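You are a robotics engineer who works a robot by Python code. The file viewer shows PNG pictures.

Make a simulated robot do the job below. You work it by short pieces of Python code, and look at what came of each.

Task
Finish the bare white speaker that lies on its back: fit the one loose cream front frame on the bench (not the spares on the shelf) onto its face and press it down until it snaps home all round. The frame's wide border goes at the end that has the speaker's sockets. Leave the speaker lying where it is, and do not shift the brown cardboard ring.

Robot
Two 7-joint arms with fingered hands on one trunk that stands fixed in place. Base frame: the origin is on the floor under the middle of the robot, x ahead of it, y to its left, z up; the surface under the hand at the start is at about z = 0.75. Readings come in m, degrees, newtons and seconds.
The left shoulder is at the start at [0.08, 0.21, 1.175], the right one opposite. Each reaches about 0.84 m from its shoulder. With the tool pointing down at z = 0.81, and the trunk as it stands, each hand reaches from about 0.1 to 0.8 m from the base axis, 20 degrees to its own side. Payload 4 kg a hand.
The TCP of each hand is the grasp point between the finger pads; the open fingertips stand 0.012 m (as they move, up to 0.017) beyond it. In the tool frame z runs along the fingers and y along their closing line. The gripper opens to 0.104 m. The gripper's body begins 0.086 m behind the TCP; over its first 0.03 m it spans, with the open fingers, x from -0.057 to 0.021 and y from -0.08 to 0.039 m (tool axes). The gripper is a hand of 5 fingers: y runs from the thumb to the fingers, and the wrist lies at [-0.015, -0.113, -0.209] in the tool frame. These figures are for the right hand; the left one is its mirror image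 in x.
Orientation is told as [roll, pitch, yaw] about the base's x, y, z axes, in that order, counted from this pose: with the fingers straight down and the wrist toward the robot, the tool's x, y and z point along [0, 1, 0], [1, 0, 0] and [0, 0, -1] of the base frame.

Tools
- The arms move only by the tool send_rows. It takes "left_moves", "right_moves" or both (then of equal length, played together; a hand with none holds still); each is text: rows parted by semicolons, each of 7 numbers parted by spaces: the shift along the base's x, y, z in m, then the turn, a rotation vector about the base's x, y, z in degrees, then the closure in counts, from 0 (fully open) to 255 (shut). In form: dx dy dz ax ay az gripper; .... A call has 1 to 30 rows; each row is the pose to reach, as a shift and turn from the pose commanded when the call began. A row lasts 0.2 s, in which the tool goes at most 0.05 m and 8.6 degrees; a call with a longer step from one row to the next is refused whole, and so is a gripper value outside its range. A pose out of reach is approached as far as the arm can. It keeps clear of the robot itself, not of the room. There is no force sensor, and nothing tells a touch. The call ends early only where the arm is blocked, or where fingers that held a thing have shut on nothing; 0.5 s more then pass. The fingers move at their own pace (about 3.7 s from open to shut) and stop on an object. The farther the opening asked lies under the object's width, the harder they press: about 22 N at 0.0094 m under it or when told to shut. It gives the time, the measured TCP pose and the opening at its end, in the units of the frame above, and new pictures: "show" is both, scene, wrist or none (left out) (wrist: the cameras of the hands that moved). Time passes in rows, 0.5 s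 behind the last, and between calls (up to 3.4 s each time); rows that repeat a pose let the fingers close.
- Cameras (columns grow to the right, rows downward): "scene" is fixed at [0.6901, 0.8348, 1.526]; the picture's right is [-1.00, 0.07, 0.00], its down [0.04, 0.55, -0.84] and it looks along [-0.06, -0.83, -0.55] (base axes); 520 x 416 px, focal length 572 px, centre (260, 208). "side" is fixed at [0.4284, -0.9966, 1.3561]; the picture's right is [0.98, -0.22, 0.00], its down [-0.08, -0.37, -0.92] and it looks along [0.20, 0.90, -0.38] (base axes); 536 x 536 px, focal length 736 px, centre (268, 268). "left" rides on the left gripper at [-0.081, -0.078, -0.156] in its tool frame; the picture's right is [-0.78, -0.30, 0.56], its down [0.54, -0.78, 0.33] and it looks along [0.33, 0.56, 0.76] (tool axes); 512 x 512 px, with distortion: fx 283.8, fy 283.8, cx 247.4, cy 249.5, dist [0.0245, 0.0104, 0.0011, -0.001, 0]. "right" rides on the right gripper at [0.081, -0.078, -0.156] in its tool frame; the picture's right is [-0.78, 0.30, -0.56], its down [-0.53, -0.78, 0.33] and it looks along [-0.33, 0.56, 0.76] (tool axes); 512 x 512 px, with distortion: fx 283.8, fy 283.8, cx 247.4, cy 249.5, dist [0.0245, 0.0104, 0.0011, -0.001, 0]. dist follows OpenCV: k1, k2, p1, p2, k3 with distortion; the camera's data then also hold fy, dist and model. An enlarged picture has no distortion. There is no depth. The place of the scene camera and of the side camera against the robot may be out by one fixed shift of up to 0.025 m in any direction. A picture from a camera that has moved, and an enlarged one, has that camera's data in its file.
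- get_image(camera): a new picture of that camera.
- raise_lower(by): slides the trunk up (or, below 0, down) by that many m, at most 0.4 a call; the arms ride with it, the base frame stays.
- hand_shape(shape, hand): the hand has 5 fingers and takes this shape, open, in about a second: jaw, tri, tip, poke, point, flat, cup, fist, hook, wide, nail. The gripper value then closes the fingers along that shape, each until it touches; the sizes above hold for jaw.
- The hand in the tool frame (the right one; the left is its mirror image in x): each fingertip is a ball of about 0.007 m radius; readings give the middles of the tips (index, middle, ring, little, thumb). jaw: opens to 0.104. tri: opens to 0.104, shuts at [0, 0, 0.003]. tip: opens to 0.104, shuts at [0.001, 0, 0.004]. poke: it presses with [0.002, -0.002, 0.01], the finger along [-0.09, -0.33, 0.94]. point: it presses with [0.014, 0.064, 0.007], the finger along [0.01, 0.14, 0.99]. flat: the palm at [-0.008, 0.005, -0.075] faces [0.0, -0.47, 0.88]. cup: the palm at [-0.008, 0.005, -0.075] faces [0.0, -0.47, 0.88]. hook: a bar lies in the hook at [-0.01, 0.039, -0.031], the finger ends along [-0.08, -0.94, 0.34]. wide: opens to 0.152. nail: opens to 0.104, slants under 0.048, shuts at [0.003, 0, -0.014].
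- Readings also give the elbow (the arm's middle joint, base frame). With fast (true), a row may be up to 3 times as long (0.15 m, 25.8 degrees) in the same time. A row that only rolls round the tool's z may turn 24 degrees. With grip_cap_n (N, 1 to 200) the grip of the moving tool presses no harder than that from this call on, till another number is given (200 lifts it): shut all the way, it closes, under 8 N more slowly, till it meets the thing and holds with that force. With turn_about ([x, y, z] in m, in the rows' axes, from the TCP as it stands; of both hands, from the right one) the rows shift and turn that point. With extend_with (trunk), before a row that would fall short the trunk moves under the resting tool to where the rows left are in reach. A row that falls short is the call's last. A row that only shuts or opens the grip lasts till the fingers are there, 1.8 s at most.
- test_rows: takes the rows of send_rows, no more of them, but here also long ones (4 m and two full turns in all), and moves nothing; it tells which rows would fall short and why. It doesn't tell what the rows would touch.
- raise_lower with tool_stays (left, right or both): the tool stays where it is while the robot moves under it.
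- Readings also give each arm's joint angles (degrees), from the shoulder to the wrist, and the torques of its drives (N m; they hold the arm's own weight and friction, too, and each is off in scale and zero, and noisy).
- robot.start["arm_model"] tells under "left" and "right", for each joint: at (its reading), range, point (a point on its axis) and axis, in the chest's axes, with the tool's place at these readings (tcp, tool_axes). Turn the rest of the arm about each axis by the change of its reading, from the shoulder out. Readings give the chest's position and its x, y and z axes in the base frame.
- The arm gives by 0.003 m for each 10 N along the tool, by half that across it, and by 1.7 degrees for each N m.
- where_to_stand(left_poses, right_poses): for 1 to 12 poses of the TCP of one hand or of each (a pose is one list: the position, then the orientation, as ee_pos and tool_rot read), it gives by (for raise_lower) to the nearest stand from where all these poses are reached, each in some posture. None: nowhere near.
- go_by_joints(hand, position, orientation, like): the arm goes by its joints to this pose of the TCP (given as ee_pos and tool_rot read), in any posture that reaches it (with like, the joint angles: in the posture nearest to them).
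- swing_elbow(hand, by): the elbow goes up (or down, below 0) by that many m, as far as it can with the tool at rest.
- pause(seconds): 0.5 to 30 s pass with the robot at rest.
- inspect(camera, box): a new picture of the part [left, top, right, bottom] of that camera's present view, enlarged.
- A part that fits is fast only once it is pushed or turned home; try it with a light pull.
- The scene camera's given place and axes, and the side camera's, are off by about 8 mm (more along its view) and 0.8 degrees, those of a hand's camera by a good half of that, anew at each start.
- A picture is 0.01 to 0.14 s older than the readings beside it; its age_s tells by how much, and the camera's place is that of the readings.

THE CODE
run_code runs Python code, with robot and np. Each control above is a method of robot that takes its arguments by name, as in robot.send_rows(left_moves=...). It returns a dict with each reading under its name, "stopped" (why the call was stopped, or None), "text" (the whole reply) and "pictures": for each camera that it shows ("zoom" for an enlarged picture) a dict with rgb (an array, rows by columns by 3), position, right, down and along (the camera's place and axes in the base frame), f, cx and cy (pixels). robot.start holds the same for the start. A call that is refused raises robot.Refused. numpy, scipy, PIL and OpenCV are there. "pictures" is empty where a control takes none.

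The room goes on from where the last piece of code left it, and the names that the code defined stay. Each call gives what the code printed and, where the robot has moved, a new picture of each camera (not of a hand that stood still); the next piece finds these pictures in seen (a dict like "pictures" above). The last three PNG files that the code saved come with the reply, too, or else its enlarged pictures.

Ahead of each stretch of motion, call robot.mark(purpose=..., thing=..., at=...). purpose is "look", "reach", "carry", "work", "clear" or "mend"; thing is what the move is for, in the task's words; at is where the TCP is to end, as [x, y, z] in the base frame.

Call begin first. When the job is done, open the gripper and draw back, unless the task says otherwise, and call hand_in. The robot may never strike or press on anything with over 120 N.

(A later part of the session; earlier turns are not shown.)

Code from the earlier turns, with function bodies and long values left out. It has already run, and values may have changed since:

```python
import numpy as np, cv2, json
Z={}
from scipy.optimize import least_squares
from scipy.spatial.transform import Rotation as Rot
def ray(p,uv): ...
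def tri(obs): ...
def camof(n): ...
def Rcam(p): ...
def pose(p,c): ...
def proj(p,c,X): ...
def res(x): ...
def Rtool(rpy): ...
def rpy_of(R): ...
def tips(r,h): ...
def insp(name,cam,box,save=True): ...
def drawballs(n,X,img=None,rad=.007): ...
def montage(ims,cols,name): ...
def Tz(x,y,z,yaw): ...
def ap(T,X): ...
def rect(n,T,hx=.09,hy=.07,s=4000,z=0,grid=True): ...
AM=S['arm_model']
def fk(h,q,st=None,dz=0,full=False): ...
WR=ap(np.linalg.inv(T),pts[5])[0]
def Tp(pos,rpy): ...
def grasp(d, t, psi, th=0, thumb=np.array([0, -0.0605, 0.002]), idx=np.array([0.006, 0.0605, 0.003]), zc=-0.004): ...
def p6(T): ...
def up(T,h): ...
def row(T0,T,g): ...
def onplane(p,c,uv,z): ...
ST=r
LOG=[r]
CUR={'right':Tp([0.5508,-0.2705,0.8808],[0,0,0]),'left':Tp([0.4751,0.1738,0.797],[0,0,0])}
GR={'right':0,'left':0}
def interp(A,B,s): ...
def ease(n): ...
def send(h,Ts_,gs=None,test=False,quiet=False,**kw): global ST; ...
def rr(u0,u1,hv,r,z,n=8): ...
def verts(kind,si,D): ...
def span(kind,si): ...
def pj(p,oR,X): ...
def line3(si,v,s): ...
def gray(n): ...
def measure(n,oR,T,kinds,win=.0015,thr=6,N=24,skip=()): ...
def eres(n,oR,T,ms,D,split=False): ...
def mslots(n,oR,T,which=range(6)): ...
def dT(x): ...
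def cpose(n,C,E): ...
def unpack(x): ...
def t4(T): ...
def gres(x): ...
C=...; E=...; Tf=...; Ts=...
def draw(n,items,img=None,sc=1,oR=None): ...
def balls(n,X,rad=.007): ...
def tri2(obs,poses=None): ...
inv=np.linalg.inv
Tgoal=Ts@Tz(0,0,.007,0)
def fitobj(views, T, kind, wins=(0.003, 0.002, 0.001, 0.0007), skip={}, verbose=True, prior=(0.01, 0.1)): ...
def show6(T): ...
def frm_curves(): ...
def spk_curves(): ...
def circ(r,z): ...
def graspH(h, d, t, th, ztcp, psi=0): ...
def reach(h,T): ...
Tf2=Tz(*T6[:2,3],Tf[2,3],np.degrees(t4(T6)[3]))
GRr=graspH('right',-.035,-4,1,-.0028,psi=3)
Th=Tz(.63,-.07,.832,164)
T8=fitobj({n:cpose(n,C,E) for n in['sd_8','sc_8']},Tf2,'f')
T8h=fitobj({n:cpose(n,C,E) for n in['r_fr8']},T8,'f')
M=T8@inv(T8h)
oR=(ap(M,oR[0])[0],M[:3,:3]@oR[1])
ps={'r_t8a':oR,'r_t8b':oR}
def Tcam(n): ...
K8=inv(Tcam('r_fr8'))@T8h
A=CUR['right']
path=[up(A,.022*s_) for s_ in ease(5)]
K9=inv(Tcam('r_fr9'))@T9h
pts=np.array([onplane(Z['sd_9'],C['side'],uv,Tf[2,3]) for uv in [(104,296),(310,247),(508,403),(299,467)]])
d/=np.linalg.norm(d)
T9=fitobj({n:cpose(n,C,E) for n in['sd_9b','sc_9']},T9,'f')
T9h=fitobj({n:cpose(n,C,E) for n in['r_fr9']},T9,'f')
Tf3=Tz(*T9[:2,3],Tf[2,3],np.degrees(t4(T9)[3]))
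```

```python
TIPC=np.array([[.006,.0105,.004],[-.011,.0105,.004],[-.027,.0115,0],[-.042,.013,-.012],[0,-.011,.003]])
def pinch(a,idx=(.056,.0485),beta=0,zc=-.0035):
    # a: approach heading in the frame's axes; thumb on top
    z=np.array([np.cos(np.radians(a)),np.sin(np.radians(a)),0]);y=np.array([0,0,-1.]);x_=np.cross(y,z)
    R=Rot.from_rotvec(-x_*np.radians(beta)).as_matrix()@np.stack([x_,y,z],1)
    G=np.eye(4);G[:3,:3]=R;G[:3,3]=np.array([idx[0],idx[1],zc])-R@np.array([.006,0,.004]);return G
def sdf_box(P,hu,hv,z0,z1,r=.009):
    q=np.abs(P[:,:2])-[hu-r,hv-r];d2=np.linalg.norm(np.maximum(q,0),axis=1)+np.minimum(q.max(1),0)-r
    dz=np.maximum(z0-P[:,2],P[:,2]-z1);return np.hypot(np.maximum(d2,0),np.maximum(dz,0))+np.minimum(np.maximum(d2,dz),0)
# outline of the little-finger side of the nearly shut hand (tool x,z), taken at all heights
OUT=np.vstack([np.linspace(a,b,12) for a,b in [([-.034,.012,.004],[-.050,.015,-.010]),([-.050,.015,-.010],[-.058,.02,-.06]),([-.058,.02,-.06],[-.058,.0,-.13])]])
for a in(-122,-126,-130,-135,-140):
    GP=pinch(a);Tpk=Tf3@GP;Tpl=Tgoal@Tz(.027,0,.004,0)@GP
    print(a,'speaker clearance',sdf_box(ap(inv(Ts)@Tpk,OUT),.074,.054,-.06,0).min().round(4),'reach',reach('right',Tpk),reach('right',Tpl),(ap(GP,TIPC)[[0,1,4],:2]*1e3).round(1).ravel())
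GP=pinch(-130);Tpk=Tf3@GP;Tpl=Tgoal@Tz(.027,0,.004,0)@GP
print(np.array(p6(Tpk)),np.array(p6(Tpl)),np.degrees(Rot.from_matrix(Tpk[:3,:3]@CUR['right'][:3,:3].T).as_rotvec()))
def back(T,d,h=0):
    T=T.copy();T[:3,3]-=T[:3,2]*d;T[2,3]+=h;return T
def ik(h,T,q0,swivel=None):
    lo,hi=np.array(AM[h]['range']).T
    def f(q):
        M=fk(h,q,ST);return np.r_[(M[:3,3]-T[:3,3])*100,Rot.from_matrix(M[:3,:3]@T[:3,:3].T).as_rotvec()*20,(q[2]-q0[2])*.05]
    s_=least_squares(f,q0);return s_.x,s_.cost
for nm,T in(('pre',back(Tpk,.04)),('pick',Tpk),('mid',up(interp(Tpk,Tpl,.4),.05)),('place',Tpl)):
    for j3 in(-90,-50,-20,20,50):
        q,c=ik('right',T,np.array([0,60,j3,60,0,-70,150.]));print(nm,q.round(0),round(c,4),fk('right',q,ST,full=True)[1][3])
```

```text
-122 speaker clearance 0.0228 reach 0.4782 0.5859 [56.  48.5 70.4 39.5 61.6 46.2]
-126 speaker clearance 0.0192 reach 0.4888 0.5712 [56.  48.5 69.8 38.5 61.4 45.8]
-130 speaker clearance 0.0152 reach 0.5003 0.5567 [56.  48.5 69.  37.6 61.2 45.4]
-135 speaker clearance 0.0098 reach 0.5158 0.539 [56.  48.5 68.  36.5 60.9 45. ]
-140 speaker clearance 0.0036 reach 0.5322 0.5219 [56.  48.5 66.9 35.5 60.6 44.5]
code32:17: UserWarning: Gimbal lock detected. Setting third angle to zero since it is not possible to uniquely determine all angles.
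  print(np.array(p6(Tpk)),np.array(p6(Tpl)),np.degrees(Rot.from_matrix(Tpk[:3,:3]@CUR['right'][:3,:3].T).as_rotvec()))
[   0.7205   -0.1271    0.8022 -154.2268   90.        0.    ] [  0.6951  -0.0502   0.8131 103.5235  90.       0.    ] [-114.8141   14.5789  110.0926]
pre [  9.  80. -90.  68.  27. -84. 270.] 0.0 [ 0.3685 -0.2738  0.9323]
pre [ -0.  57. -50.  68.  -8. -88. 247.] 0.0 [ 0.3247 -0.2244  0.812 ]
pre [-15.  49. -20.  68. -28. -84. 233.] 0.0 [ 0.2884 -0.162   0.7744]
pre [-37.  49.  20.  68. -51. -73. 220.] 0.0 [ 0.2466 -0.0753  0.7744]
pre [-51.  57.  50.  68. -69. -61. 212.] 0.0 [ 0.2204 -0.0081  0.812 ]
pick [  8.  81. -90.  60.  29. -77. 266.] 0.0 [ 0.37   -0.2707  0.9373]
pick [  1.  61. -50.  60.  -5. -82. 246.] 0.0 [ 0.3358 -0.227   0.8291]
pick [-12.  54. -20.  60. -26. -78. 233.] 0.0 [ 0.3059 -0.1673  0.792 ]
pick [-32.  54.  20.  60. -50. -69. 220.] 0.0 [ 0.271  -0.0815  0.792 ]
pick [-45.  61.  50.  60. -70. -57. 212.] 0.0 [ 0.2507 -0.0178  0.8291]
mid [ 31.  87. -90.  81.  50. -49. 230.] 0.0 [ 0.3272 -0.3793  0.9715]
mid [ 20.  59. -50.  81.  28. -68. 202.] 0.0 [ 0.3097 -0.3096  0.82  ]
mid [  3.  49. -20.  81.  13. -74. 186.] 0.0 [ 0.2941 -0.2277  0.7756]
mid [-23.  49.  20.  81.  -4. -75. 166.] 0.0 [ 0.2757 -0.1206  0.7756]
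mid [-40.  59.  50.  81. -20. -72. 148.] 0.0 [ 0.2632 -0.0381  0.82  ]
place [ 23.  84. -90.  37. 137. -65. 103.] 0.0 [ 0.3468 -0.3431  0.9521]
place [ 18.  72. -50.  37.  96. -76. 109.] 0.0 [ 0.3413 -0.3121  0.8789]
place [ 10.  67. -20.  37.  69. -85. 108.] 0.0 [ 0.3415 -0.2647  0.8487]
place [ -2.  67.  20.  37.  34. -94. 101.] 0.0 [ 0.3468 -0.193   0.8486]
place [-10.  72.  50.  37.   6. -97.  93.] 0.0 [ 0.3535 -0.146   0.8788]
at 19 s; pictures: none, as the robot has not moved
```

```python
import warnings;warnings.filterwarnings('ignore')
GP=pinch(-129,beta=2);Tpk=Tf3@GP;Tpl=Tgoal@Tz(.027,0,.004,0)@GP
q0=np.array(ST['right_joint angles'],float)
for nm,T in(('pre',back(Tpk,.05,.03)),('pick',Tpk),('lift',up(Tpk,.05)),('mid',up(interp(Tpk,Tpl,.4),.05)),('place',Tpl)):
    for j3 in(-120,-100,-80):
        q,c=ik('right',T,np.array([0,80,j3,60,-140,70,60.]));print(nm,q.round(0),round(c,4),fk('right',q,ST,full=True)[1][3])
q1,_=ik('right',back(Tpk,.05,.03),np.array([0,80,-105,60,-140,70,60.]))
for s_ in np.linspace(0,1,11):
    T,pts,_=fk('right',q0+(q1-q0)*s_,ST,full=True);print(round(s_,1),T[:3,3],'wrist',pts[5],'cam',ap(T,[.081,-.078,-.156])[0])
def tst(h,L,g=None):
    return robot.test_rows(**{h+'_moves':';'.join(row(CUR[h],T,GR[h] if g is None else g) for T in L)})['text']
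rest=[Tpk,up(Tpk,.05),up(Tpl,.04),Tpl]
print(tst('right',[fk('right',q0+(q1-q0)*s_,ST) for s_ in np.linspace(0,1,25)[1:]]+rest))
print(tst('right',[up(CUR['right'],.03),back(Tpk,.05,.05)]+rest))
```

```text
pre [   5.  105. -120.   72. -119.   71.  103.] 0.0 [ 0.364  -0.2492  1.075 ]
pre [   9.   93. -100.   72. -136.   82.   95.] 0.0 [ 0.3721 -0.2771  1.0021]
pre [   9.   78.  -80.   72. -155.   90.   83.] 0.0 [ 0.3656 -0.276   0.9208]
pick [   4.   98. -120.   60. -122.   65.   97.] 0.0 [ 0.373  -0.2494  1.0381]
pick [   8.   87. -100.   60. -139.   73.   89.] 0.0 [ 0.3735 -0.2722  0.9758]
pick [   8.   76.  -80.   60. -157.   79.   79.] 0.0 [ 0.364  -0.2708  0.9095]
lift [   5.  105. -120.   61. -116.   66.   94.] 0.0 [ 0.3645 -0.2503  1.0726]
lift [   9.   94. -100.   61. -133.   75.   87.] 0.0 [ 0.3722 -0.274   1.0111]
lift [   9.   82.  -80.   61. -151.   83.   77.] 0.0 [ 0.3702 -0.2737  0.9426]
mid [  24.  111. -120.   80. -111.   28.   64.] 0.0 [ 0.3236 -0.339   1.1041]
mid [  30.   97. -100.   80. -120.   42.   52.] 0.0 [ 0.3279 -0.3743  1.0249]
mid [  30.   80.  -80.   80. -131.   56.   40.] 0.0 [ 0.326  -0.3732  0.932 ]
place [  19.   94. -120.   35. -190.  -63.   94.] 0.0 [ 0.3564 -0.3235  1.014 ]
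place [  21.   88. -100.   35.  -33.   65.  -79.] 0.0 [ 0.3519 -0.3365  0.9766]
place [ 21.  81. -80.  35. -55.  69. -74.] 0.0 [ 0.3484 -0.3351  0.9368]
0.0 [ 0.7729 -0.2037  0.8282] wrist [ 0.6602 -0.2476  1.0337] cam [ 0.6835 -0.1444  0.9879]
0.1 [ 0.83   -0.251   0.9047] wrist [ 0.6514 -0.2221  1.0601] cam [ 0.7067 -0.1396  1.0015]
0.2 [ 0.8622 -0.2463  1.012 ] wrist [ 0.64   -0.192   1.0794] cam [ 0.7154 -0.1229  1.026 ]
0.3 [ 0.8632 -0.1813  1.1084] wrist [ 0.6265 -0.1591  1.0905] cam [ 0.7065 -0.0903  1.044 ]
0.4 [ 0.8358 -0.0751  1.1547] wrist [ 0.611  -0.1254  1.093 ] cam [ 0.6827 -0.0517  1.0408]
0.5 [0.7913 0.0332 1.1319] wrist [ 0.5939 -0.0928  1.0868] cam [ 0.6508 -0.0239  1.0138]
0.6 [0.745  0.1032 1.0508] wrist [ 0.5756 -0.0633  1.0723] cam [ 0.6179 -0.0192  0.9745]
0.7 [0.7096 0.1114 0.9459] wrist [ 0.5564 -0.0386  1.0504] cam [ 0.588  -0.0375  0.9395]
0.8 [0.69   0.0606 0.8588] wrist [ 0.5364 -0.0203  1.0224] cam [ 0.5606 -0.0678  0.9201]
0.9 [ 0.6821 -0.0233  0.8194] wrist [ 0.516  -0.0094  0.9899] cam [ 0.5327 -0.0963  0.916 ]
1.0 [ 0.675  -0.1062  0.834 ] wrist [ 0.4951 -0.0067  0.9548] cam [ 0.502  -0.1156  0.9174]
right hand would fall short: row 27, 28 (row 27: joint 4 at its end (1 is at the shoulder); short by 0.065 m and 219.0 degrees; another posture of the arm reaches the last pose; with extend_with the robot looks for a place from which the rows are in reach)
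right fingertips at the last pose, as now bent (base frame): [[0.702, -0.048, 0.769], [0.685, -0.046, 0.761], [0.669, -0.046, 0.761], [0.649, -0.06, 0.761], [0.697, -0.045, 0.863]]
right hand would fall short: row 5, 6 (row 5: joint 4 at its end (1 is at the shoulder); short by 0.065 m and 219.0 degrees; another posture of the arm reaches the last pose; with extend_with the robot looks for a place from which the rows are in reach)
right fingertips at the last pose, as now bent (base frame): [[0.702, -0.048, 0.769], [0.685, -0.046, 0.761], [0.669, -0.046, 0.761], [0.649, -0.06, 0.761], [0.697, -0.045, 0.863]]
at 19 s; pictures: scene, side
```

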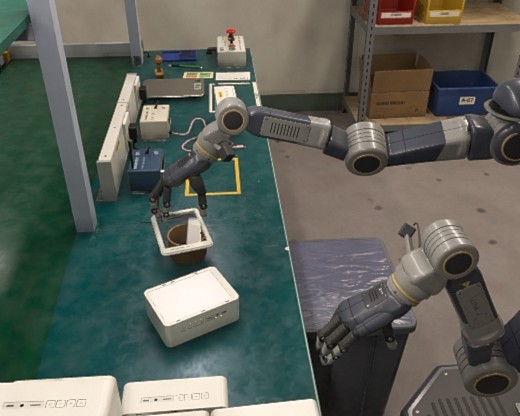

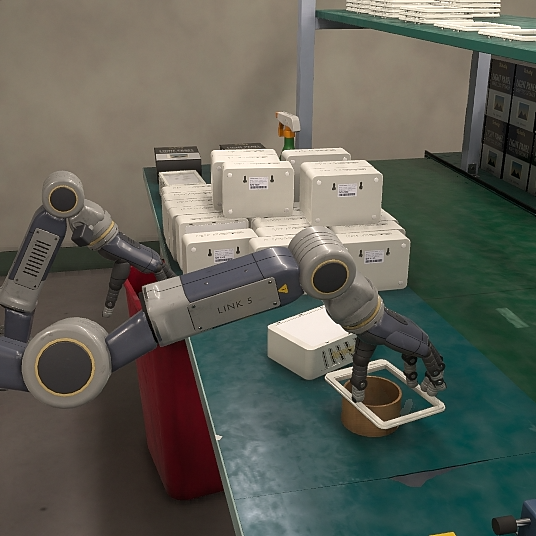

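```python
from scipy.interpolate import CubicSpline,PchipInterpolator
import time
q1,_=ik('right',back(Tpk,.05,.05),np.array([0,80,-95,60,-140,70,60.]))
def plen(L):
    return sum(np.linalg.norm(a[:3,3]-b[:3,3]) for a,b in zip(L,L[1:])),sum(np.degrees(Rot.from_matrix(a[:3,:3]@b[:3,:3].T).magnitude()) for a,b in zip(L,L[1:]))
for qm in ([5,65,-20,50,29,0,-7],[5,65,-20,50,0,0,0],[15,62,-35,65,-20,0,20],[25,65,-50,75,-30,0,30],[30,75,-70,80,-50,0,40],[35,85,-90,85,-70,0,40],[35,85,-90,85,20,0,0]):
    sp=PchipInterpolator([0,.42,1],np.array([q0,qm,q1]));L=[fk('right',sp(s_),ST) for s_ in np.linspace(0,1,26)]
    t0=time.time();t=tst('right',L[1:]+rest).split('\nright fingertips')[0]
    X=np.array([T[:3,3] for T in L]);print(qm,np.round(plen(L),2),X.min(0),X.max(0),t[:170],round(time.time()-t0,1))
```

```text
[5, 65, -20, 50, 29, 0, -7] [  1.36 316.75] [ 0.5241 -0.2037  0.7885] [0.8484 0.191  1.1855] right hand would fall short: row 28, 29 (row 28: joint 4 at its end (1 is at the shoulder); short by 0.065 m and 219.0 degrees; another posture of the arm reaches the las 2.8
[5, 65, -20, 50, 0, 0, 0] [  1.21 294.16] [ 0.5776 -0.2037  0.7993] [0.8541 0.1695 1.1413] right hand would fall short: row 28, 29 (row 28: joint 4 at its end (1 is at the shoulder); short by 0.065 m and 219.0 degrees; another posture of the arm reaches the las 2.6
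[15, 62, -35, 65, -20, 0, 20] [  1.06 277.16] [ 0.5971 -0.2362  0.7716] [0.8359 0.1292 1.0666] right hand would fall short: row 28, 29 (row 28: joint 4 at its end (1 is at the shoulder); short by 0.065 m and 219.0 degrees; another posture of the arm reaches the las 2.5
[25, 65, -50, 75, -30, 0, 30] [  1.07 272.33] [ 0.6091 -0.2784  0.7487] [0.8255 0.0807 1.0759] right hand would fall short: row 28, 29 (row 28: joint 4 at its end (1 is at the shoulder); short by 0.065 m and 219.0 degrees; another posture of the arm reaches the las 2.2
[30, 75, -70, 80, -50, 0, 40] [  1.1  267.47] [ 0.6273 -0.3056  0.7415] [0.8232 0.0463 1.0941] right hand would fall short: row 28, 29 (row 28: joint 4 at its end (1 is at the shoulder); short by 0.065 m and 219.0 degrees; another posture of the arm reaches the las 2.4
[35, 85, -90, 85, -70, 0, 40] [  1.01 265.95] [ 0.6529 -0.3268  0.7938] [0.816  0.0085 1.116 ] right hand would fall short: row 28, 29 (row 28: joint 4 at its end (1 is at the shoulder); short by 0.065 m and 219.0 degrees; another posture of the arm reaches the las 2.0
[35, 85, -90, 85, 20, 0, 0] [  1.09 285.58] [ 0.5022 -0.2552  0.7369] [0.8165 0.0901 1.0033] right hand would fall short: row 28, 29 (row 28: joint 4 at its end (1 is at the shoulder); short by 0.065 m and 219.0 degrees; another posture of the arm reaches the las 2.4
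at 19 s; pictures: scene, side
```

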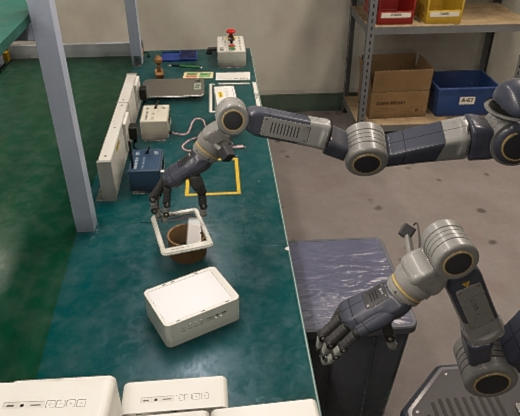

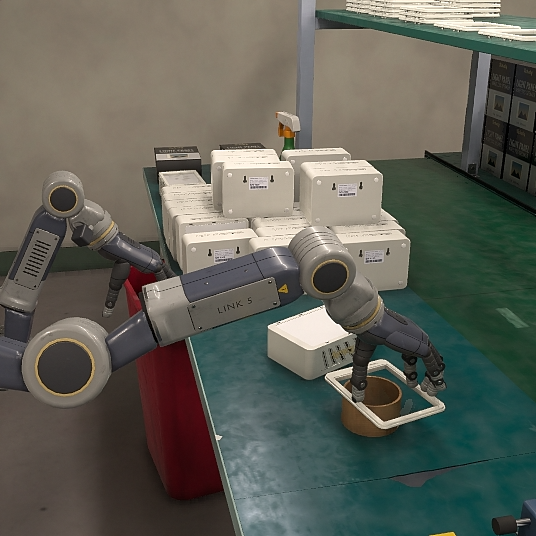

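```python
def rowsof(h,L,gs):
    T0=CUR[h];prev=np.zeros(3);out=[]
    for T,g in zip(L,gs):
        r=np.degrees(Rot.from_matrix(T[:3,:3]@T0[:3,:3].T).as_rotvec());n=np.linalg.norm(r)
        if n>90:
            r2=r*(n-360)/n
            if np.linalg.norm(r2-prev)<np.linalg.norm(r-prev): r=r2
        prev=r;out.append(' '.join('%.5f'%v for v in T[:3,3]-T0[:3,3])+' '+' '.join('%.3f'%v for v in r)+' %d'%int(round(g)))
    return ';'.join(out)
def tst(h,L,g=None):
    return robot.test_rows(**{h+'_moves':rowsof(h,L,[GR[h] if g is None else g]*len(L))})['text'].split('\n'+h+' fingertips')[0]
rest=[Tpk,up(Tpk,.05)]+[up(interp(Tpk,Tpl,s_),.05) for s_ in np.linspace(0,1,7)[1:]]+[Tpl]
A=up(CUR['right'],.03);B=back(Tpk,.05,.05)
print('direct',tst('right',[interp(A,B,s_) for s_ in np.linspace(0,1,8)]+rest))
for qm in ([5,65,-20,50,0,0,0],[25,65,-50,75,-30,0,30],[35,85,-90,85,-70,0,40],q0+(q1-q0)*.44):
    sp=PchipInterpolator([0,.42,1],np.array([q0,qm,q1]));L=[fk('right',sp(s_),ST) for s_ in np.linspace(0,1,22)]
    print(qm,tst('right',L[1:]+rest)[:300])
```

```text
direct right hand would fall short: row 14, 15, 16, 17 (row 14: joint 7 at its end (1 is at the shoulder); short by 0.007 m and 8.0 degrees; another posture of the arm reaches the last pose; with extend_with the robot looks for a place from which the rows are in reach)
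[5, 65, -20, 50, 0, 0, 0] every row is in reach
[25, 65, -50, 75, -30, 0, 30] every row is in reach
[35, 85, -90, 85, -70, 0, 40] every row is in reach
[  8.4008  88.2482 -53.28    42.9431 -44.0824  -0.1047  36.2289] every row is in reach
at 19 s; pictures: scene, side
```

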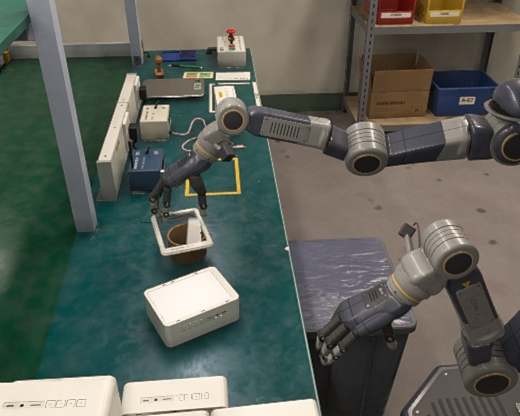

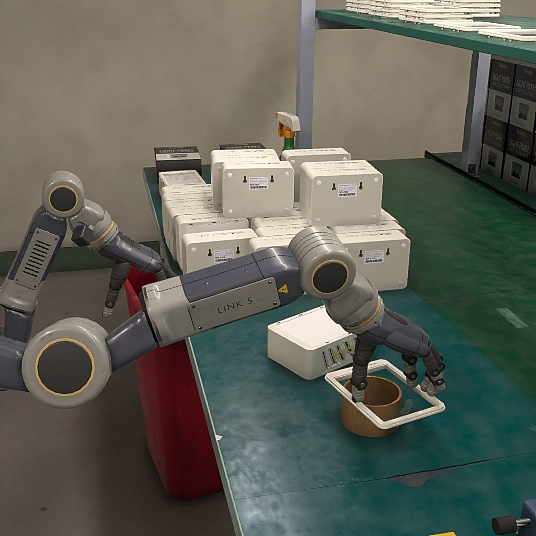

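```python
A=CUR['right'];B=back(Tpk,.045,.03)
def flip(s_,amp,yw,zz):
    T=interp(A,B,s_);b=np.sin(np.pi*s_)
    T[:3,:3]=Rot.from_euler('z',yw*b,degrees=True).as_matrix()@Rot.from_euler('y',-amp*b,degrees=True).as_matrix()@T[:3,:3]
    T[2,3]+=zz*b;T[0,3]+=.04*b*b
    return T
HP=np.array([[0,0,0],[.081,-.078,-.156],WR,[-.058,.04,-.08],[.024,.04,-.08],[-.05,.065,0],[.013,.065,.01],[0,-.06,.01],[-.057,-.08,-.1],[.021,-.08,-.1]])
for amp,yw,zz in [(35,20,.1),(45,20,.1),(45,0,.1),(55,20,.12),(55,0,.12),(65,15,.15),(65,0,.15),(75,10,.18)]:
    L=[flip(s_,amp,yw,zz) for s_ in np.linspace(0,1,22)]
    Pz=np.array([ap(T,HP)[:,2] for T in L])
    print(amp,yw,zz,np.round(plen(L),2),Pz[2:-2].min(0).round(3),tst('right',L[1:]+rest)[:130])
```

```text
35 20 0.1 [  0.26 182.15] [0.856 0.904 0.968 0.837 0.814 0.814 0.797 0.838 0.951 0.93 ] right hand would fall short: row 27, 28, 29, 30 (row 27: joint 7 at its end (1 is at the shoulder); short by 0.006 m and 8.0 degre
45 20 0.1 [  0.26 192.22] [0.856 0.879 0.958 0.835 0.811 0.816 0.798 0.836 0.948 0.924] right hand would fall short: row 27, 28, 29, 30 (row 27: joint 7 at its end (1 is at the shoulder); short by 0.006 m and 8.0 degre
45 0 0.1 [  0.26 187.5 ] [0.856 0.879 0.958 0.835 0.811 0.816 0.798 0.836 0.948 0.924] right hand would fall short: row 27, 28, 29, 30 (row 27: joint 7 at its end (1 is at the shoulder); short by 0.006 m and 8.0 degre
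55 20 0.12 [  0.3  203.74] [0.862 0.869 0.954 0.84  0.813 0.824 0.805 0.839 0.95  0.924] right hand would fall short: row 27, 28, 29, 30 (row 27: joint 7 at its end (1 is at the shoulder); short by 0.006 m and 8.0 degre
55 0 0.12 [  0.3  199.29] [0.862 0.869 0.954 0.84  0.813 0.824 0.805 0.839 0.95  0.924] right hand would fall short: row 27, 28, 29, 30 (row 27: joint 7 at its end (1 is at the shoulder); short by 0.006 m and 8.0 degre
65 15 0.15 [  0.35 214.71] [0.87  0.869 0.952 0.848 0.819 0.835 0.814 0.845 0.955 0.927] right hand would fall short: row 27, 28, 29, 30 (row 27: joint 7 at its end (1 is at the shoulder); short by 0.006 m and 8.0 degre
65 0 0.15 [  0.35 212.36] [0.87  0.869 0.952 0.848 0.819 0.835 0.814 0.845 0.955 0.927] right hand would fall short: row 27, 28, 29, 30 (row 27: joint 7 at its end (1 is at the shoulder); short by 0.006 m and 8.0 degre
75 10 0.18 [  0.4 227.4] [0.879 0.87  0.949 0.855 0.824 0.846 0.825 0.851 0.959 0.93 ] right hand would fall short: row 27, 28, 29, 30 (row 27: joint 7 at its end (1 is at the shoulder); short by 0.007 m and 8.0 degre
at 19 s; pictures: scene, side
```

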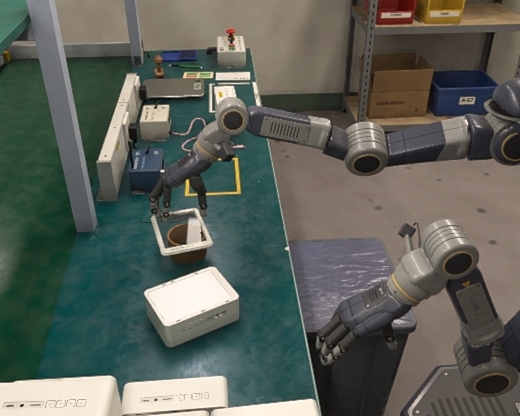

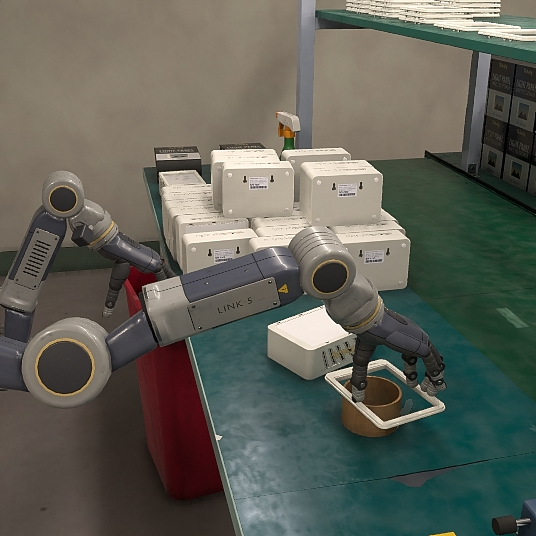

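```python
def resample(fn,ds,dr,N=400):
    ss=np.linspace(0,1,N);L=[fn(s_) for s_ in ss]
    c=np.r_[0,np.cumsum([max(np.linalg.norm(a[:3,3]-b[:3,3])/ds,np.degrees(Rot.from_matrix(a[:3,:3]@b[:3,:3].T).magnitude())/dr) for a,b in zip(L,L[1:])])]
    return ss,c
def balls_hand(T,gap):
    y=gap/2+.007
    Pp=[([.006,y,.004],.008),([-.011,y,.004],.008),([-.027,y,0],.008),([-.043,y,-.016],.008),([0,-y,.003],.009),([-.011,y+.012,-.025],.012),([-.045,.03,-.07],.015),([.01,.03,-.075],.015),([-.015,-.055,-.13],.045),([.088,-.088,-.17],.025),(WR,.05)]
    return ap(T,np.array([p for p,_ in Pp])),np.array([r_ for _,r_ in Pp])
LB=ap(CUR['left'],np.array([[0,.06,0],[0,-.06,0],[0,.03,-.07],[.015,-.055,-.13],[-.088,-.088,-.17],WR*[-1,1,1]]));LBr=np.array([.02,.01,.03,.045,.025,.05])
def clear(T,gap):
    X,r_=balls_hand(T,gap)
    return np.array([(sdf_box(ap(inv(Tf3),X),.074,.054,-.06,0)-r_).min(),(sdf_box(ap(inv(Ts),X),.074,.054,-.06,0)-r_).min(),(X[:,2]-r_).min()-.753,(np.linalg.norm(X[:,None]-LB[None],axis=2)-r_[:,None]-LBr).min()])
Bp=back(Tpk,.04,.012)
q1,_=ik('right',Bp,np.array([0,80,-95,60,-140,70,60.]))
for qm,zb in (([35,78,-90,85,-70,0,40],.10),([32,70,-75,80,-65,0,40],.13),([28,62,-55,75,-55,0,30],.14)):
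    sp=PchipInterpolator([0,.45,1],np.array([q0,qm,q1]));e0=inv(fk('right',q0,ST))@CUR['right']
    def fn(s_):
        T=fk('right',sp(s_),ST)@interp(e0,np.eye(4),min(1,s_*3));T[2,3]+=zb*np.sin(np.pi*s_**3.2)+.02*np.sin(np.pi*min(1,s_*4));return T
    L=[fn(s_) for s_ in np.linspace(0,1,22)]
    print(qm,np.round(plen(L),2),tst('right',L[1:]+rest)[:150])
    for i,T in enumerate(L):
        if i%2==1 or i==20: print('   ',T[:3,3].round(3),clear(T,max(.024,.094-.01*i)).round(3))
```

```text
[35, 78, -90, 85, -70, 0, 40] [  0.91 264.27] right hand would fall short: row 27, 28, 29, 30 (row 27: joint 7 at its end (1 is at the shoulder); short by 0.006 m and 8.0 degrees; another posture 
    [ 0.804 -0.291  0.892] [0.071 0.211 0.116 0.338]
    [ 0.817 -0.321  1.033] [0.174 0.212 0.219 0.319]
    [ 0.79  -0.206  1.064] [0.131 0.163 0.157 0.248]
    [ 0.73  -0.076  1.015] [0.127 0.149 0.1   0.202]
    [ 0.673 -0.002  0.949] [0.15  0.121 0.071 0.151]
    [0.65  0.016 0.904] [0.161 0.079 0.076 0.119]
    [0.637 0.008 0.866] [0.142 0.05  0.081 0.108]
    [ 0.639 -0.022  0.847] [0.115 0.049 0.066 0.126]
    [ 0.653 -0.061  0.844] [0.081 0.049 0.063 0.138]
    [ 0.672 -0.095  0.841] [0.043 0.038 0.052 0.109]
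    [ 0.68  -0.105  0.831] [0.029 0.03  0.039 0.092]
    [ 0.684 -0.11   0.816] [0.021 0.023 0.02  0.08 ]
[32, 70, -75, 80, -65, 0, 40] [  0.9  263.99] every row is in reach
    [ 0.802 -0.282  0.87 ] [0.048 0.203 0.096 0.338]
    [ 0.82  -0.332  0.983] [0.164 0.205 0.198 0.335]
    [ 0.803 -0.257  1.042] [0.136 0.171 0.168 0.278]
    [ 0.758 -0.136  1.05 ] [0.131 0.152 0.133 0.23 ]
    [ 0.71  -0.04   1.012] [0.143 0.156 0.105 0.202]
    [0.681 0.01  0.953] [0.154 0.131 0.092 0.15 ]
    [0.654 0.023 0.895] [0.158 0.069 0.1   0.117]
    [ 0.64  -0.     0.856] [0.13  0.046 0.077 0.109]
    [ 0.645 -0.046  0.842] [0.094 0.049 0.062 0.139]
    [ 0.665 -0.09   0.836] [0.052 0.04  0.05  0.111]
    [ 0.676 -0.104  0.828] [0.033 0.032 0.037 0.093]
    [ 0.684 -0.11   0.816] [0.021 0.023 0.02  0.08 ]
[28, 62, -55, 75, -55, 0, 30] [  0.9  264.71] every row is in reach
    [ 0.799 -0.267  0.85 ] [0.025 0.196 0.076 0.335]
    [ 0.82  -0.331  0.927] [0.12  0.199 0.143 0.345]
    [ 0.81  -0.31   0.995] [0.135 0.183 0.168 0.315]
    [ 0.78  -0.229  1.05 ] [0.138 0.172 0.156 0.276]
    [ 0.748 -0.127  1.061] [0.141 0.163 0.14  0.245]
    [ 0.721 -0.038  1.024] [0.144 0.161 0.124 0.221]
    [0.687 0.02  0.968] [0.162 0.145 0.125 0.157]
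    [0.658 0.031 0.911] [0.173 0.084 0.135 0.123]
    [ 0.648 -0.006  0.869] [0.13  0.053 0.089 0.114]
    [ 0.662 -0.065  0.839] [0.072 0.036 0.057 0.116]
    [ 0.674 -0.092  0.826] [0.042 0.029 0.037 0.094]
    [ 0.684 -0.11   0.816] [0.021 0.023 0.02  0.08 ]
at 19 s; pictures: scene, side
```

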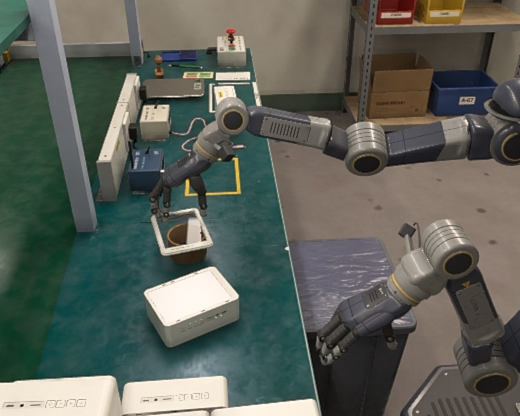

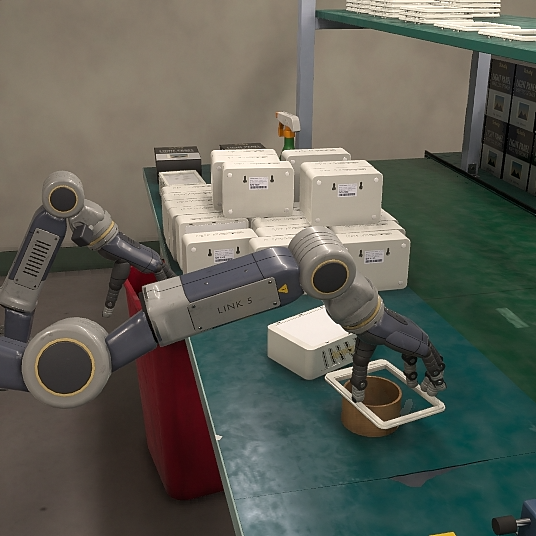

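```python
def send(h,L,gs=None,quiet=False,**kw):
    global ST
    if gs is None: gs=[GR[h]]*len(L)
    r=robot.send_rows(**{h+'_moves':rowsof(h,L,gs)},**kw)
    CUR[h]=L[-1].copy();GR[h]=int(round(gs[-1]));ST=r;LOG.append(r)
    if r['stopped']:
        print('STOPPED',r['stopped'])
        if 'measured one' in r['stopped']: CUR[h]=Tp(r[h+'_ee_pos'],r[h+'_tool_rot'])
    if not quiet:
        print('\n'.join(l for l in r['text'].split('\n') if not l.startswith(('left' if h=='right' else 'right','trunk','chest'))))
        print('meas-cmd mm',((np.array(r[h+'_ee_pos'])-L[-1][:3,3])*1e3).round(1))
    return r
qm,zb=[30,66,-65,78,-60,0,35],.135
sp=PchipInterpolator([0,.45,1],np.array([q0,qm,q1]));e0=inv(fk('right',q0,ST))@CUR['right'];ST9=ST
def fn(s_):
    T=fk('right',sp(s_),ST9)@interp(e0,np.eye(4),min(1,s_*3));T[2,3]+=zb*np.sin(np.pi*s_**3.2)+.03*np.sin(np.pi*min(1,s_*4));return T
ss,c=resample(fn,.045,7.8)
n=int(np.ceil(c[-1]))+3;w=np.ones(n);w[[0,-1]]=.3;w[[1,-2]]=.65;cc=np.cumsum(w)/w.sum()*c[-1]
ARC=[fn(s_) for s_ in np.interp(cc,c,ss)];print(n,np.interp(cc,c,ss).round(2))
print([clear(T,.094)[0].round(3) for T in ARC[:4]])
k=int(np.argmax(np.interp(cc,c,ss)>.62))+1;print(k)
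t=tst('right',ARC[:k]+[ARC[(k+n)//2],ARC[-1]]+[rest[1],rest[3],rest[5],rest[7]][:30-k-2]);print(t)
if t.startswith('every row') and k<=24:
    robot.mark(purpose='mend',thing='loose cream front frame: grip it anew at its corner',at=[float(v) for v in Tpk[:3,3]])
    send('right',ARC[:k],np.clip(102+np.arange(k)*10,102,216))
```

```text
38 [0.01 0.02 0.04 0.06 0.08 0.1  0.12 0.15 0.17 0.19 0.22 0.24 0.27 0.29 0.32 0.35 0.38 0.41 0.44 0.47 0.5  0.54 0.57 0.6  0.63 0.66 0.69 0.72 0.75 0.79 0.82
 0.85 0.88 0.91 0.94 0.97 0.99 1.  ]
[np.float64(0.013), np.float64(0.018), np.float64(0.032), np.float64(0.054)]
25
every row is in reach
at 19 s; pictures: scene, side
```

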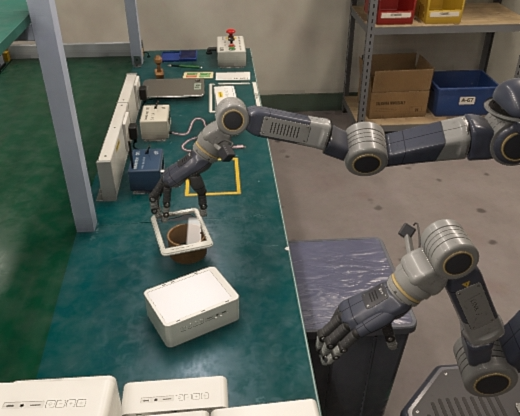

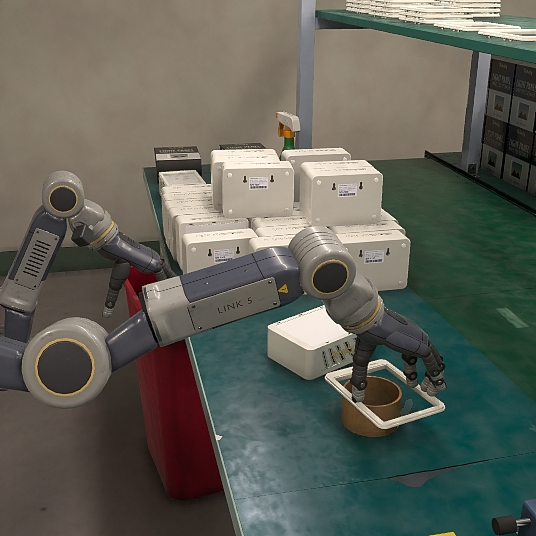

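```python
def sample(h,fn,s0,s1,ds=.045,dr=8.,ein=True,eout=True):
    ss=np.linspace(s0,s1,300);L=[fn(s_) for s_ in ss]
    V=np.array([[float(v) for v in r_.split()] for r_ in rowsof(h,L,[0]*len(L)).split(';')]);dV=np.diff(V,axis=0)
    c=np.r_[0,np.cumsum(np.maximum(np.linalg.norm(dV[:,:3],axis=1)/ds,np.linalg.norm(dV[:,3:6],axis=1)/dr))]
    n=int(np.ceil(c[-1]+1.05*ein+1.05*eout));w=np.ones(n)
    if ein: w[:2]=[.3,.65]
    if eout: w[-2:]=[.65,.3]
    return [fn(s_) for s_ in np.interp(np.cumsum(w)/w.sum()*c[-1],c,ss)]
L1=sample('right',fn,0,.62,eout=False);print(len(L1))
t=tst('right',L1+[fn(.85),rest[1],rest[5],rest[7]][:30-len(L1)]);print(t)
if t.startswith('every row'):
    robot.mark(purpose='mend',thing='loose cream front frame: grip it anew at its corner',at=[float(v) for v in Tpk[:3,3]])
    send('right',L1,np.clip(102+np.arange(len(L1))*10,102,216))
    if ST['right_joint angles'][5]>10 and not ST['stopped']:
        L2=sample('right',fn,.62,1,ein=False);t=tst('right',L2+rest);print(t)
        if t.startswith('every row'): send('right',L2)
```

```text
25
every row is in reach
time_s: 24.4
right_ee_pos: [0.666, 0.0306, 0.93]
right_tool_rot: [-83.9, 17.9, 111.8]
right_finger_gap: 0.0226
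right_shape: wide
right_fingertips: [[0.0063, 0.0181, 0.0038], [-0.0111, 0.0186, 0.0037], [-0.0266, 0.0206, -0.0002], [-0.043, 0.0226, -0.0118], [-0.0003, -0.0202, 0.0032]]
right_joint angles: [28.7, 104.3, -104.1, 79.8, -11.8, 9.5, 15.7]
right_joint torques: [-0.25, 10.4, 6.39, -2.55, 0.22, -0.6, 0.15]
right_elbow: [0.3262, -0.3643, 1.0629]
right joints allow a turn about the tool's z of: [220.0, 0.0]
meas-cmd mm [ 0.4 -0.4 -0.2]
at 24 s; pictures: scene, right, side
```

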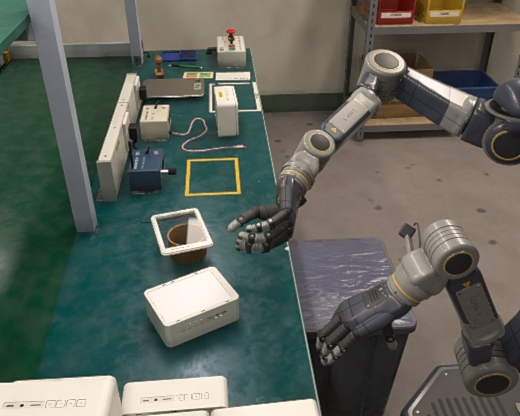

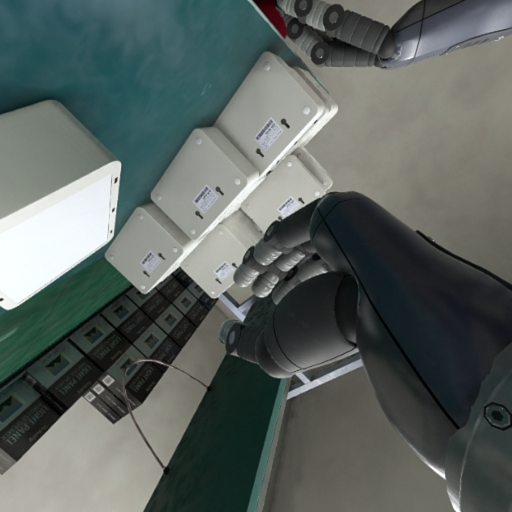

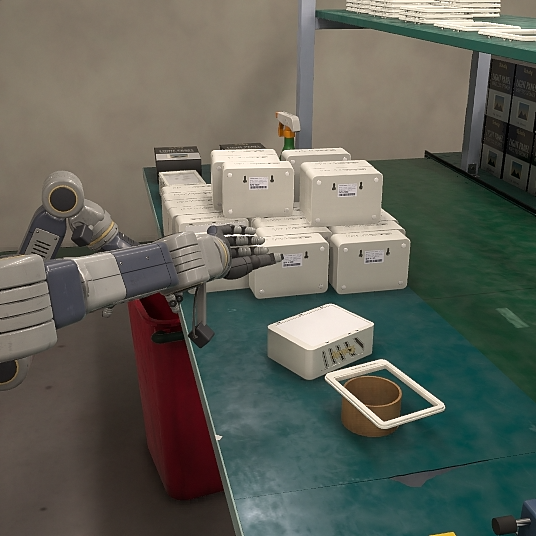

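```python
insp('r_sp10','right',[0,85,240,325],0);ST10=ST
L2=sample('right',fn,.62,1,ein=True);t=tst('right',L2+rest);print(len(L2),t)
if t.startswith('every row'): send('right',L2)
```

```text
14 every row is in reach
time_s: 29.3
right_ee_pos: [0.6829, -0.1111, 0.8162]
right_tool_rot: [-4.0, 87.7, 151.4]
right_finger_gap: 0.0226
right_shape: wide
right_fingertips: [[0.0063, 0.0181, 0.0038], [-0.0111, 0.0186, 0.0037], [-0.0266, 0.0206, -0.0002], [-0.043, 0.0226, -0.0118], [-0.0003, -0.0202, 0.0032]]
right_joint angles: [6.9, 98.8, -113.0, 70.2, -126.6, 73.5, 100.6]
right_joint torques: [0.63, 11.33, 4.78, -2.05, -0.65, 0.13, 0.02]
right_elbow: [0.3709, -0.2623, 1.0423]
right joints allow a turn about the tool's z of: [50.0, -150.0]
meas-cmd mm [-1.2 -0.7  0.5]
at 29 s; pictures: scene, right, side, 165_zoom.png
```

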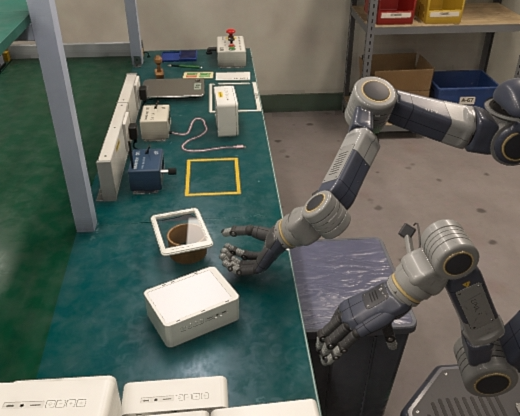

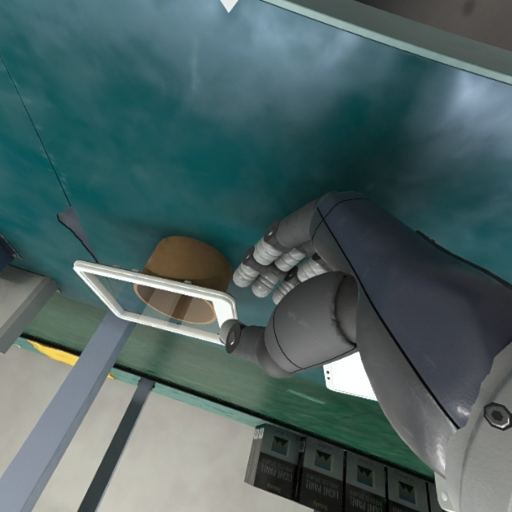

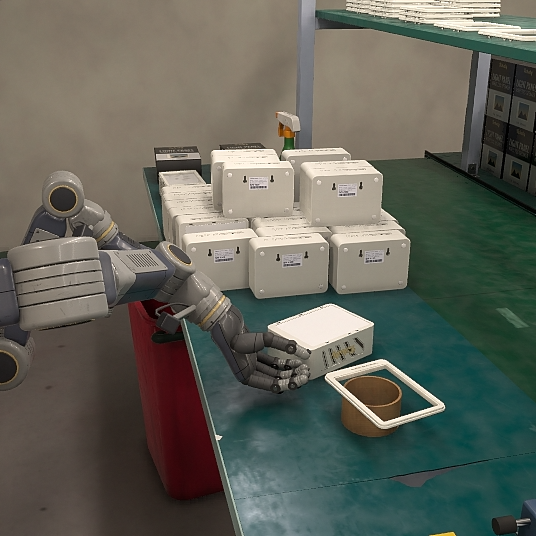

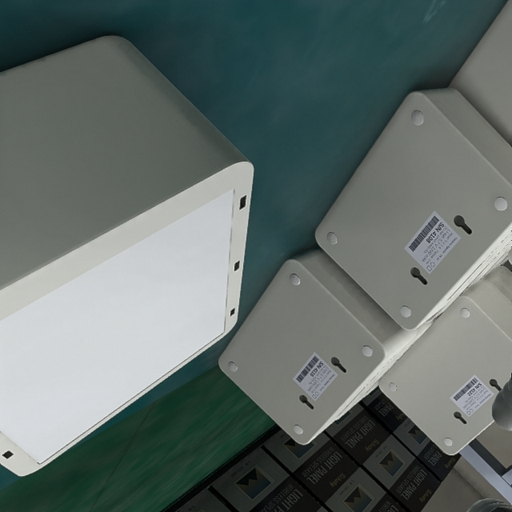

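```python
insp('r_fr11','right',[65,180,335,450],0);insp('sd_11','side',[215,305,335,425],0);insp('sc_11','scene',[190,205,300,293],0);insp('r_tab','right',[115,240,205,330],0)
T11h=fitobj({n:cpose(n,C,E) for n in['r_fr11']},Tf3,'f');print(show6(inv(Tf3)@T11h),(T11h[:3,3]-Tf3[:3,3])*1e3)
T10s=fitobj({n:cpose(n,C,E) for n in['r_sp10']},Ts,'s');print(show6(inv(Ts)@T10s),(T10s[:3,3]-Ts[:3,3])*1e3)
li=robot.get_image(camera='left')['pictures']['left']['rgb']
Tm=Tp(ST['right_ee_pos'],ST['right_tool_rot'])
gl=[np.array([[.012,y,0],[.012,y,-.11]]) for y in(.03,.04,.05)]
montage([draw('r_fr11',[(T11h,frm_curves(),(255,0,255)),balls('r_fr11',tips(ST,'right'))]),draw('sd_11',[(Tm,gl,(0,255,255)),balls('sd_11',tips(ST,'right'))]),draw('sc_11',[balls('sc_11',tips(ST,'right'))]),Z['r_tab']['rgb'],li],3,'m1.png')
```

```text
r_fr11 [('fo', 0, 11, -0.3), ('fo', 1, 24, 0.1), ('fo', 2, 24, -0.0), ('fo', 3, 23, 0.0), ('fi', 0, 16, 0.3), ('fi', 1, 22, -0.2), ('fi', 2, 24, -0.0), ('fi', 3, 24, 0.0)]
[ 1.59 -1.03  0.19  0.04  0.05 -0.08] [0.6115 1.7946 0.1948]
   r_sp10 [('st', 0, 18, -0.0), ('st', 1, 24, -0.0), ('st', 2, 4, 0.2), ('st', 3, 24, -0.2), ('sb', 0, 8, 0.1), ('slot', 3, 2, -0.3), ('slot', 4, 2, -0.4), ('slot', 5, 2, -0.6)]
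[ 0.85  0.91  0.12 -0.01 -0.2  -0.06] [-0.3582 -1.1895  0.117 ]
at 29 s; pictures: m1.png
```

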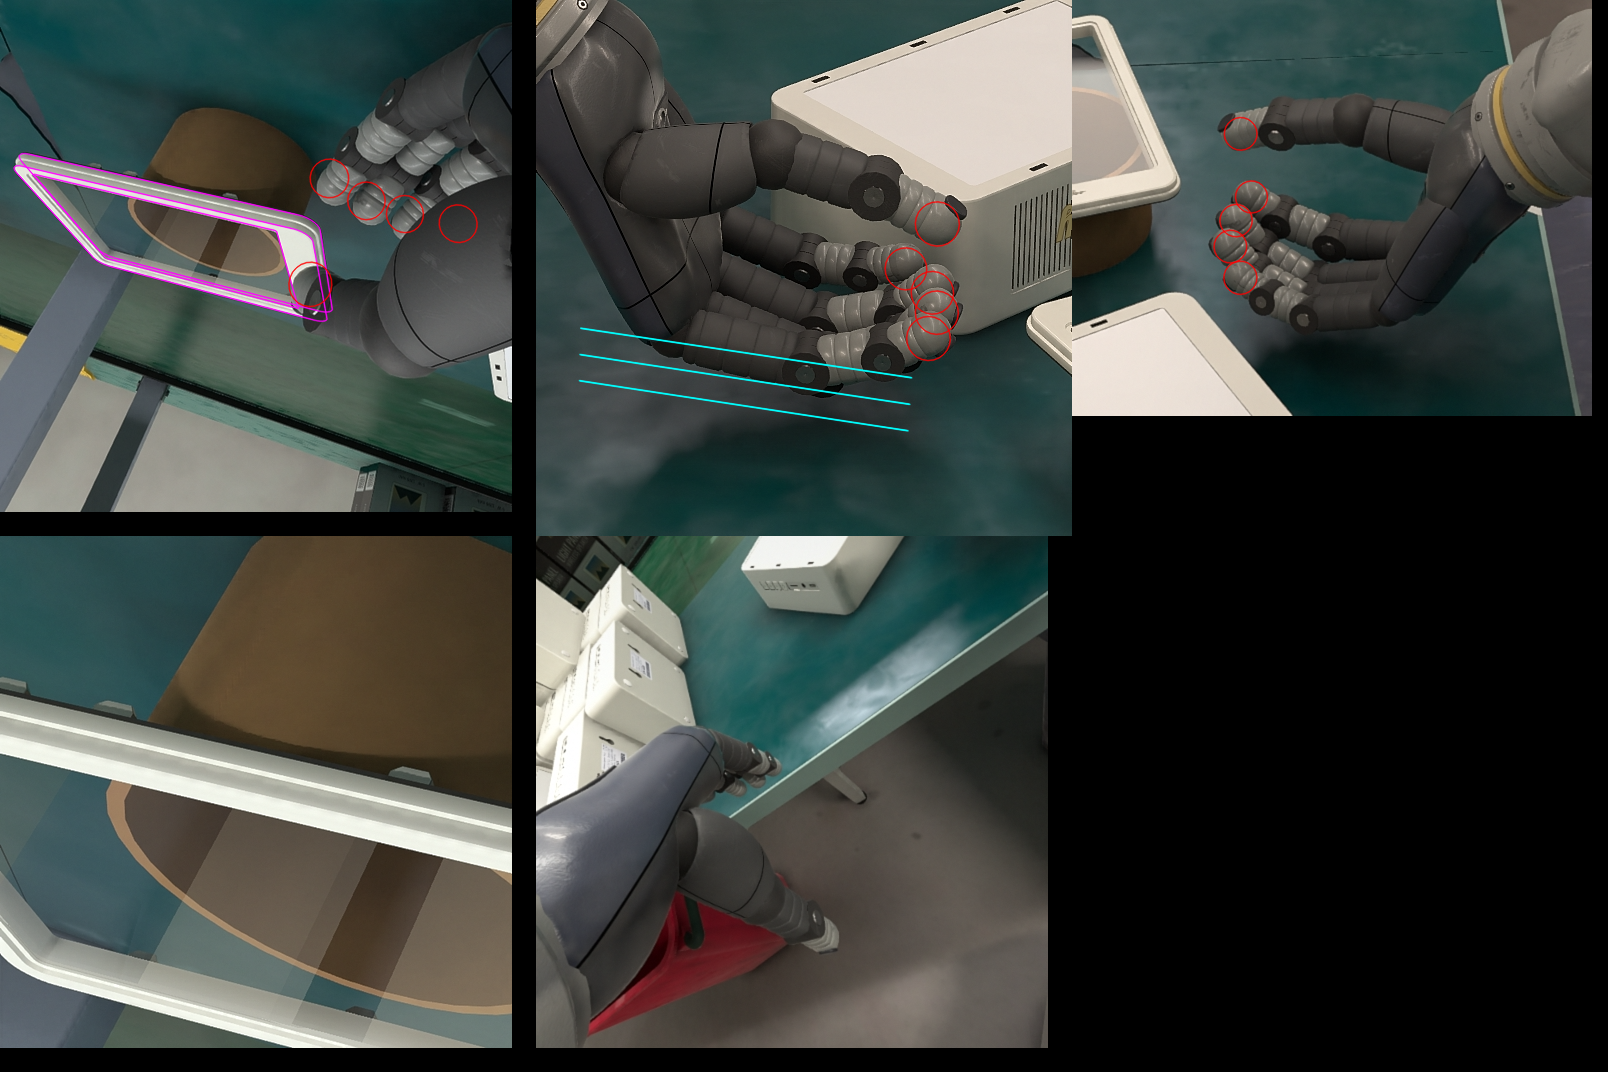

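```python
GP=pinch(-129,idx=(.055,.0475),beta=3,zc=-.003);Tpk=Tf3@GP;Tpk[:2,3]+=[.0015,.0015]
A=CUR['right'];path=[]
for s_ in ease(7):
    T=interp(A,Tpk,s_);T[2,3]=A[2,3]+(Tpk[2,3]-A[2,3])*np.sin(np.pi/2*min(1,s_/.5));path.append(T)
t=tst('right',path);print(t)
if t.startswith('every row'):
    send('right',path,[220,224,226,226,226,226,226]);print(ap(inv(Tf3),tips(ST,'right'))*1e3)
    insp('r_fr12','right',[25,170,325,470],0);insp('r_t12','right',[205,250,315,360],0);insp('sd_12','side',[275,340,355,420],0);insp('sc_12','scene',[185,220,255,276],0)
    montage([Z['r_t12']['rgb'],Z['sd_12']['rgb'],Z['sc_12']['rgb']]+[draw(n,[balls(n,tips(ST,'right')),(Tf3,frm_curves(),(255,0,255))]) for n in['r_fr12','sd_12','sc_12']],3,'m1.png')
```

```text
every row is in reach
time_s: 31.0
right_ee_pos: [0.7225, -0.1266, 0.8045]
right_tool_rot: [0.1, 87.2, 155.3]
right_finger_gap: 0.019
right_shape: wide
right_fingertips: [[0.0057, 0.0161, 0.0043], [-0.0111, 0.0153, 0.0037], [-0.0271, 0.0172, 0.0003], [-0.0424, 0.0186, -0.0122], [-0.0007, -0.0169, 0.0028]]
right_joint angles: [5.9, 95.7, -113.3, 59.8, -126.1, 67.8, 94.1]
right_joint torques: [0.69, 12.22, 4.86, -1.9, -0.63, 0.03, 0.02]
right_elbow: [0.373, -0.2563, 1.0254]
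right joints allow a turn about the tool's z of: [50.0, -90.0]
meas-cmd mm [-0.6 -0.2  1.6]
[[ 56.5403  46.5158 -17.4556]
 [ 69.9443  36.3723 -16.6287]
 [ 84.5706  29.0077 -18.3617]
 [104.3611  29.1258 -19.1507]
 [ 61.4427  42.3956  15.5777]]
at 31 s; pictures: scene, right, side, m1.png
```

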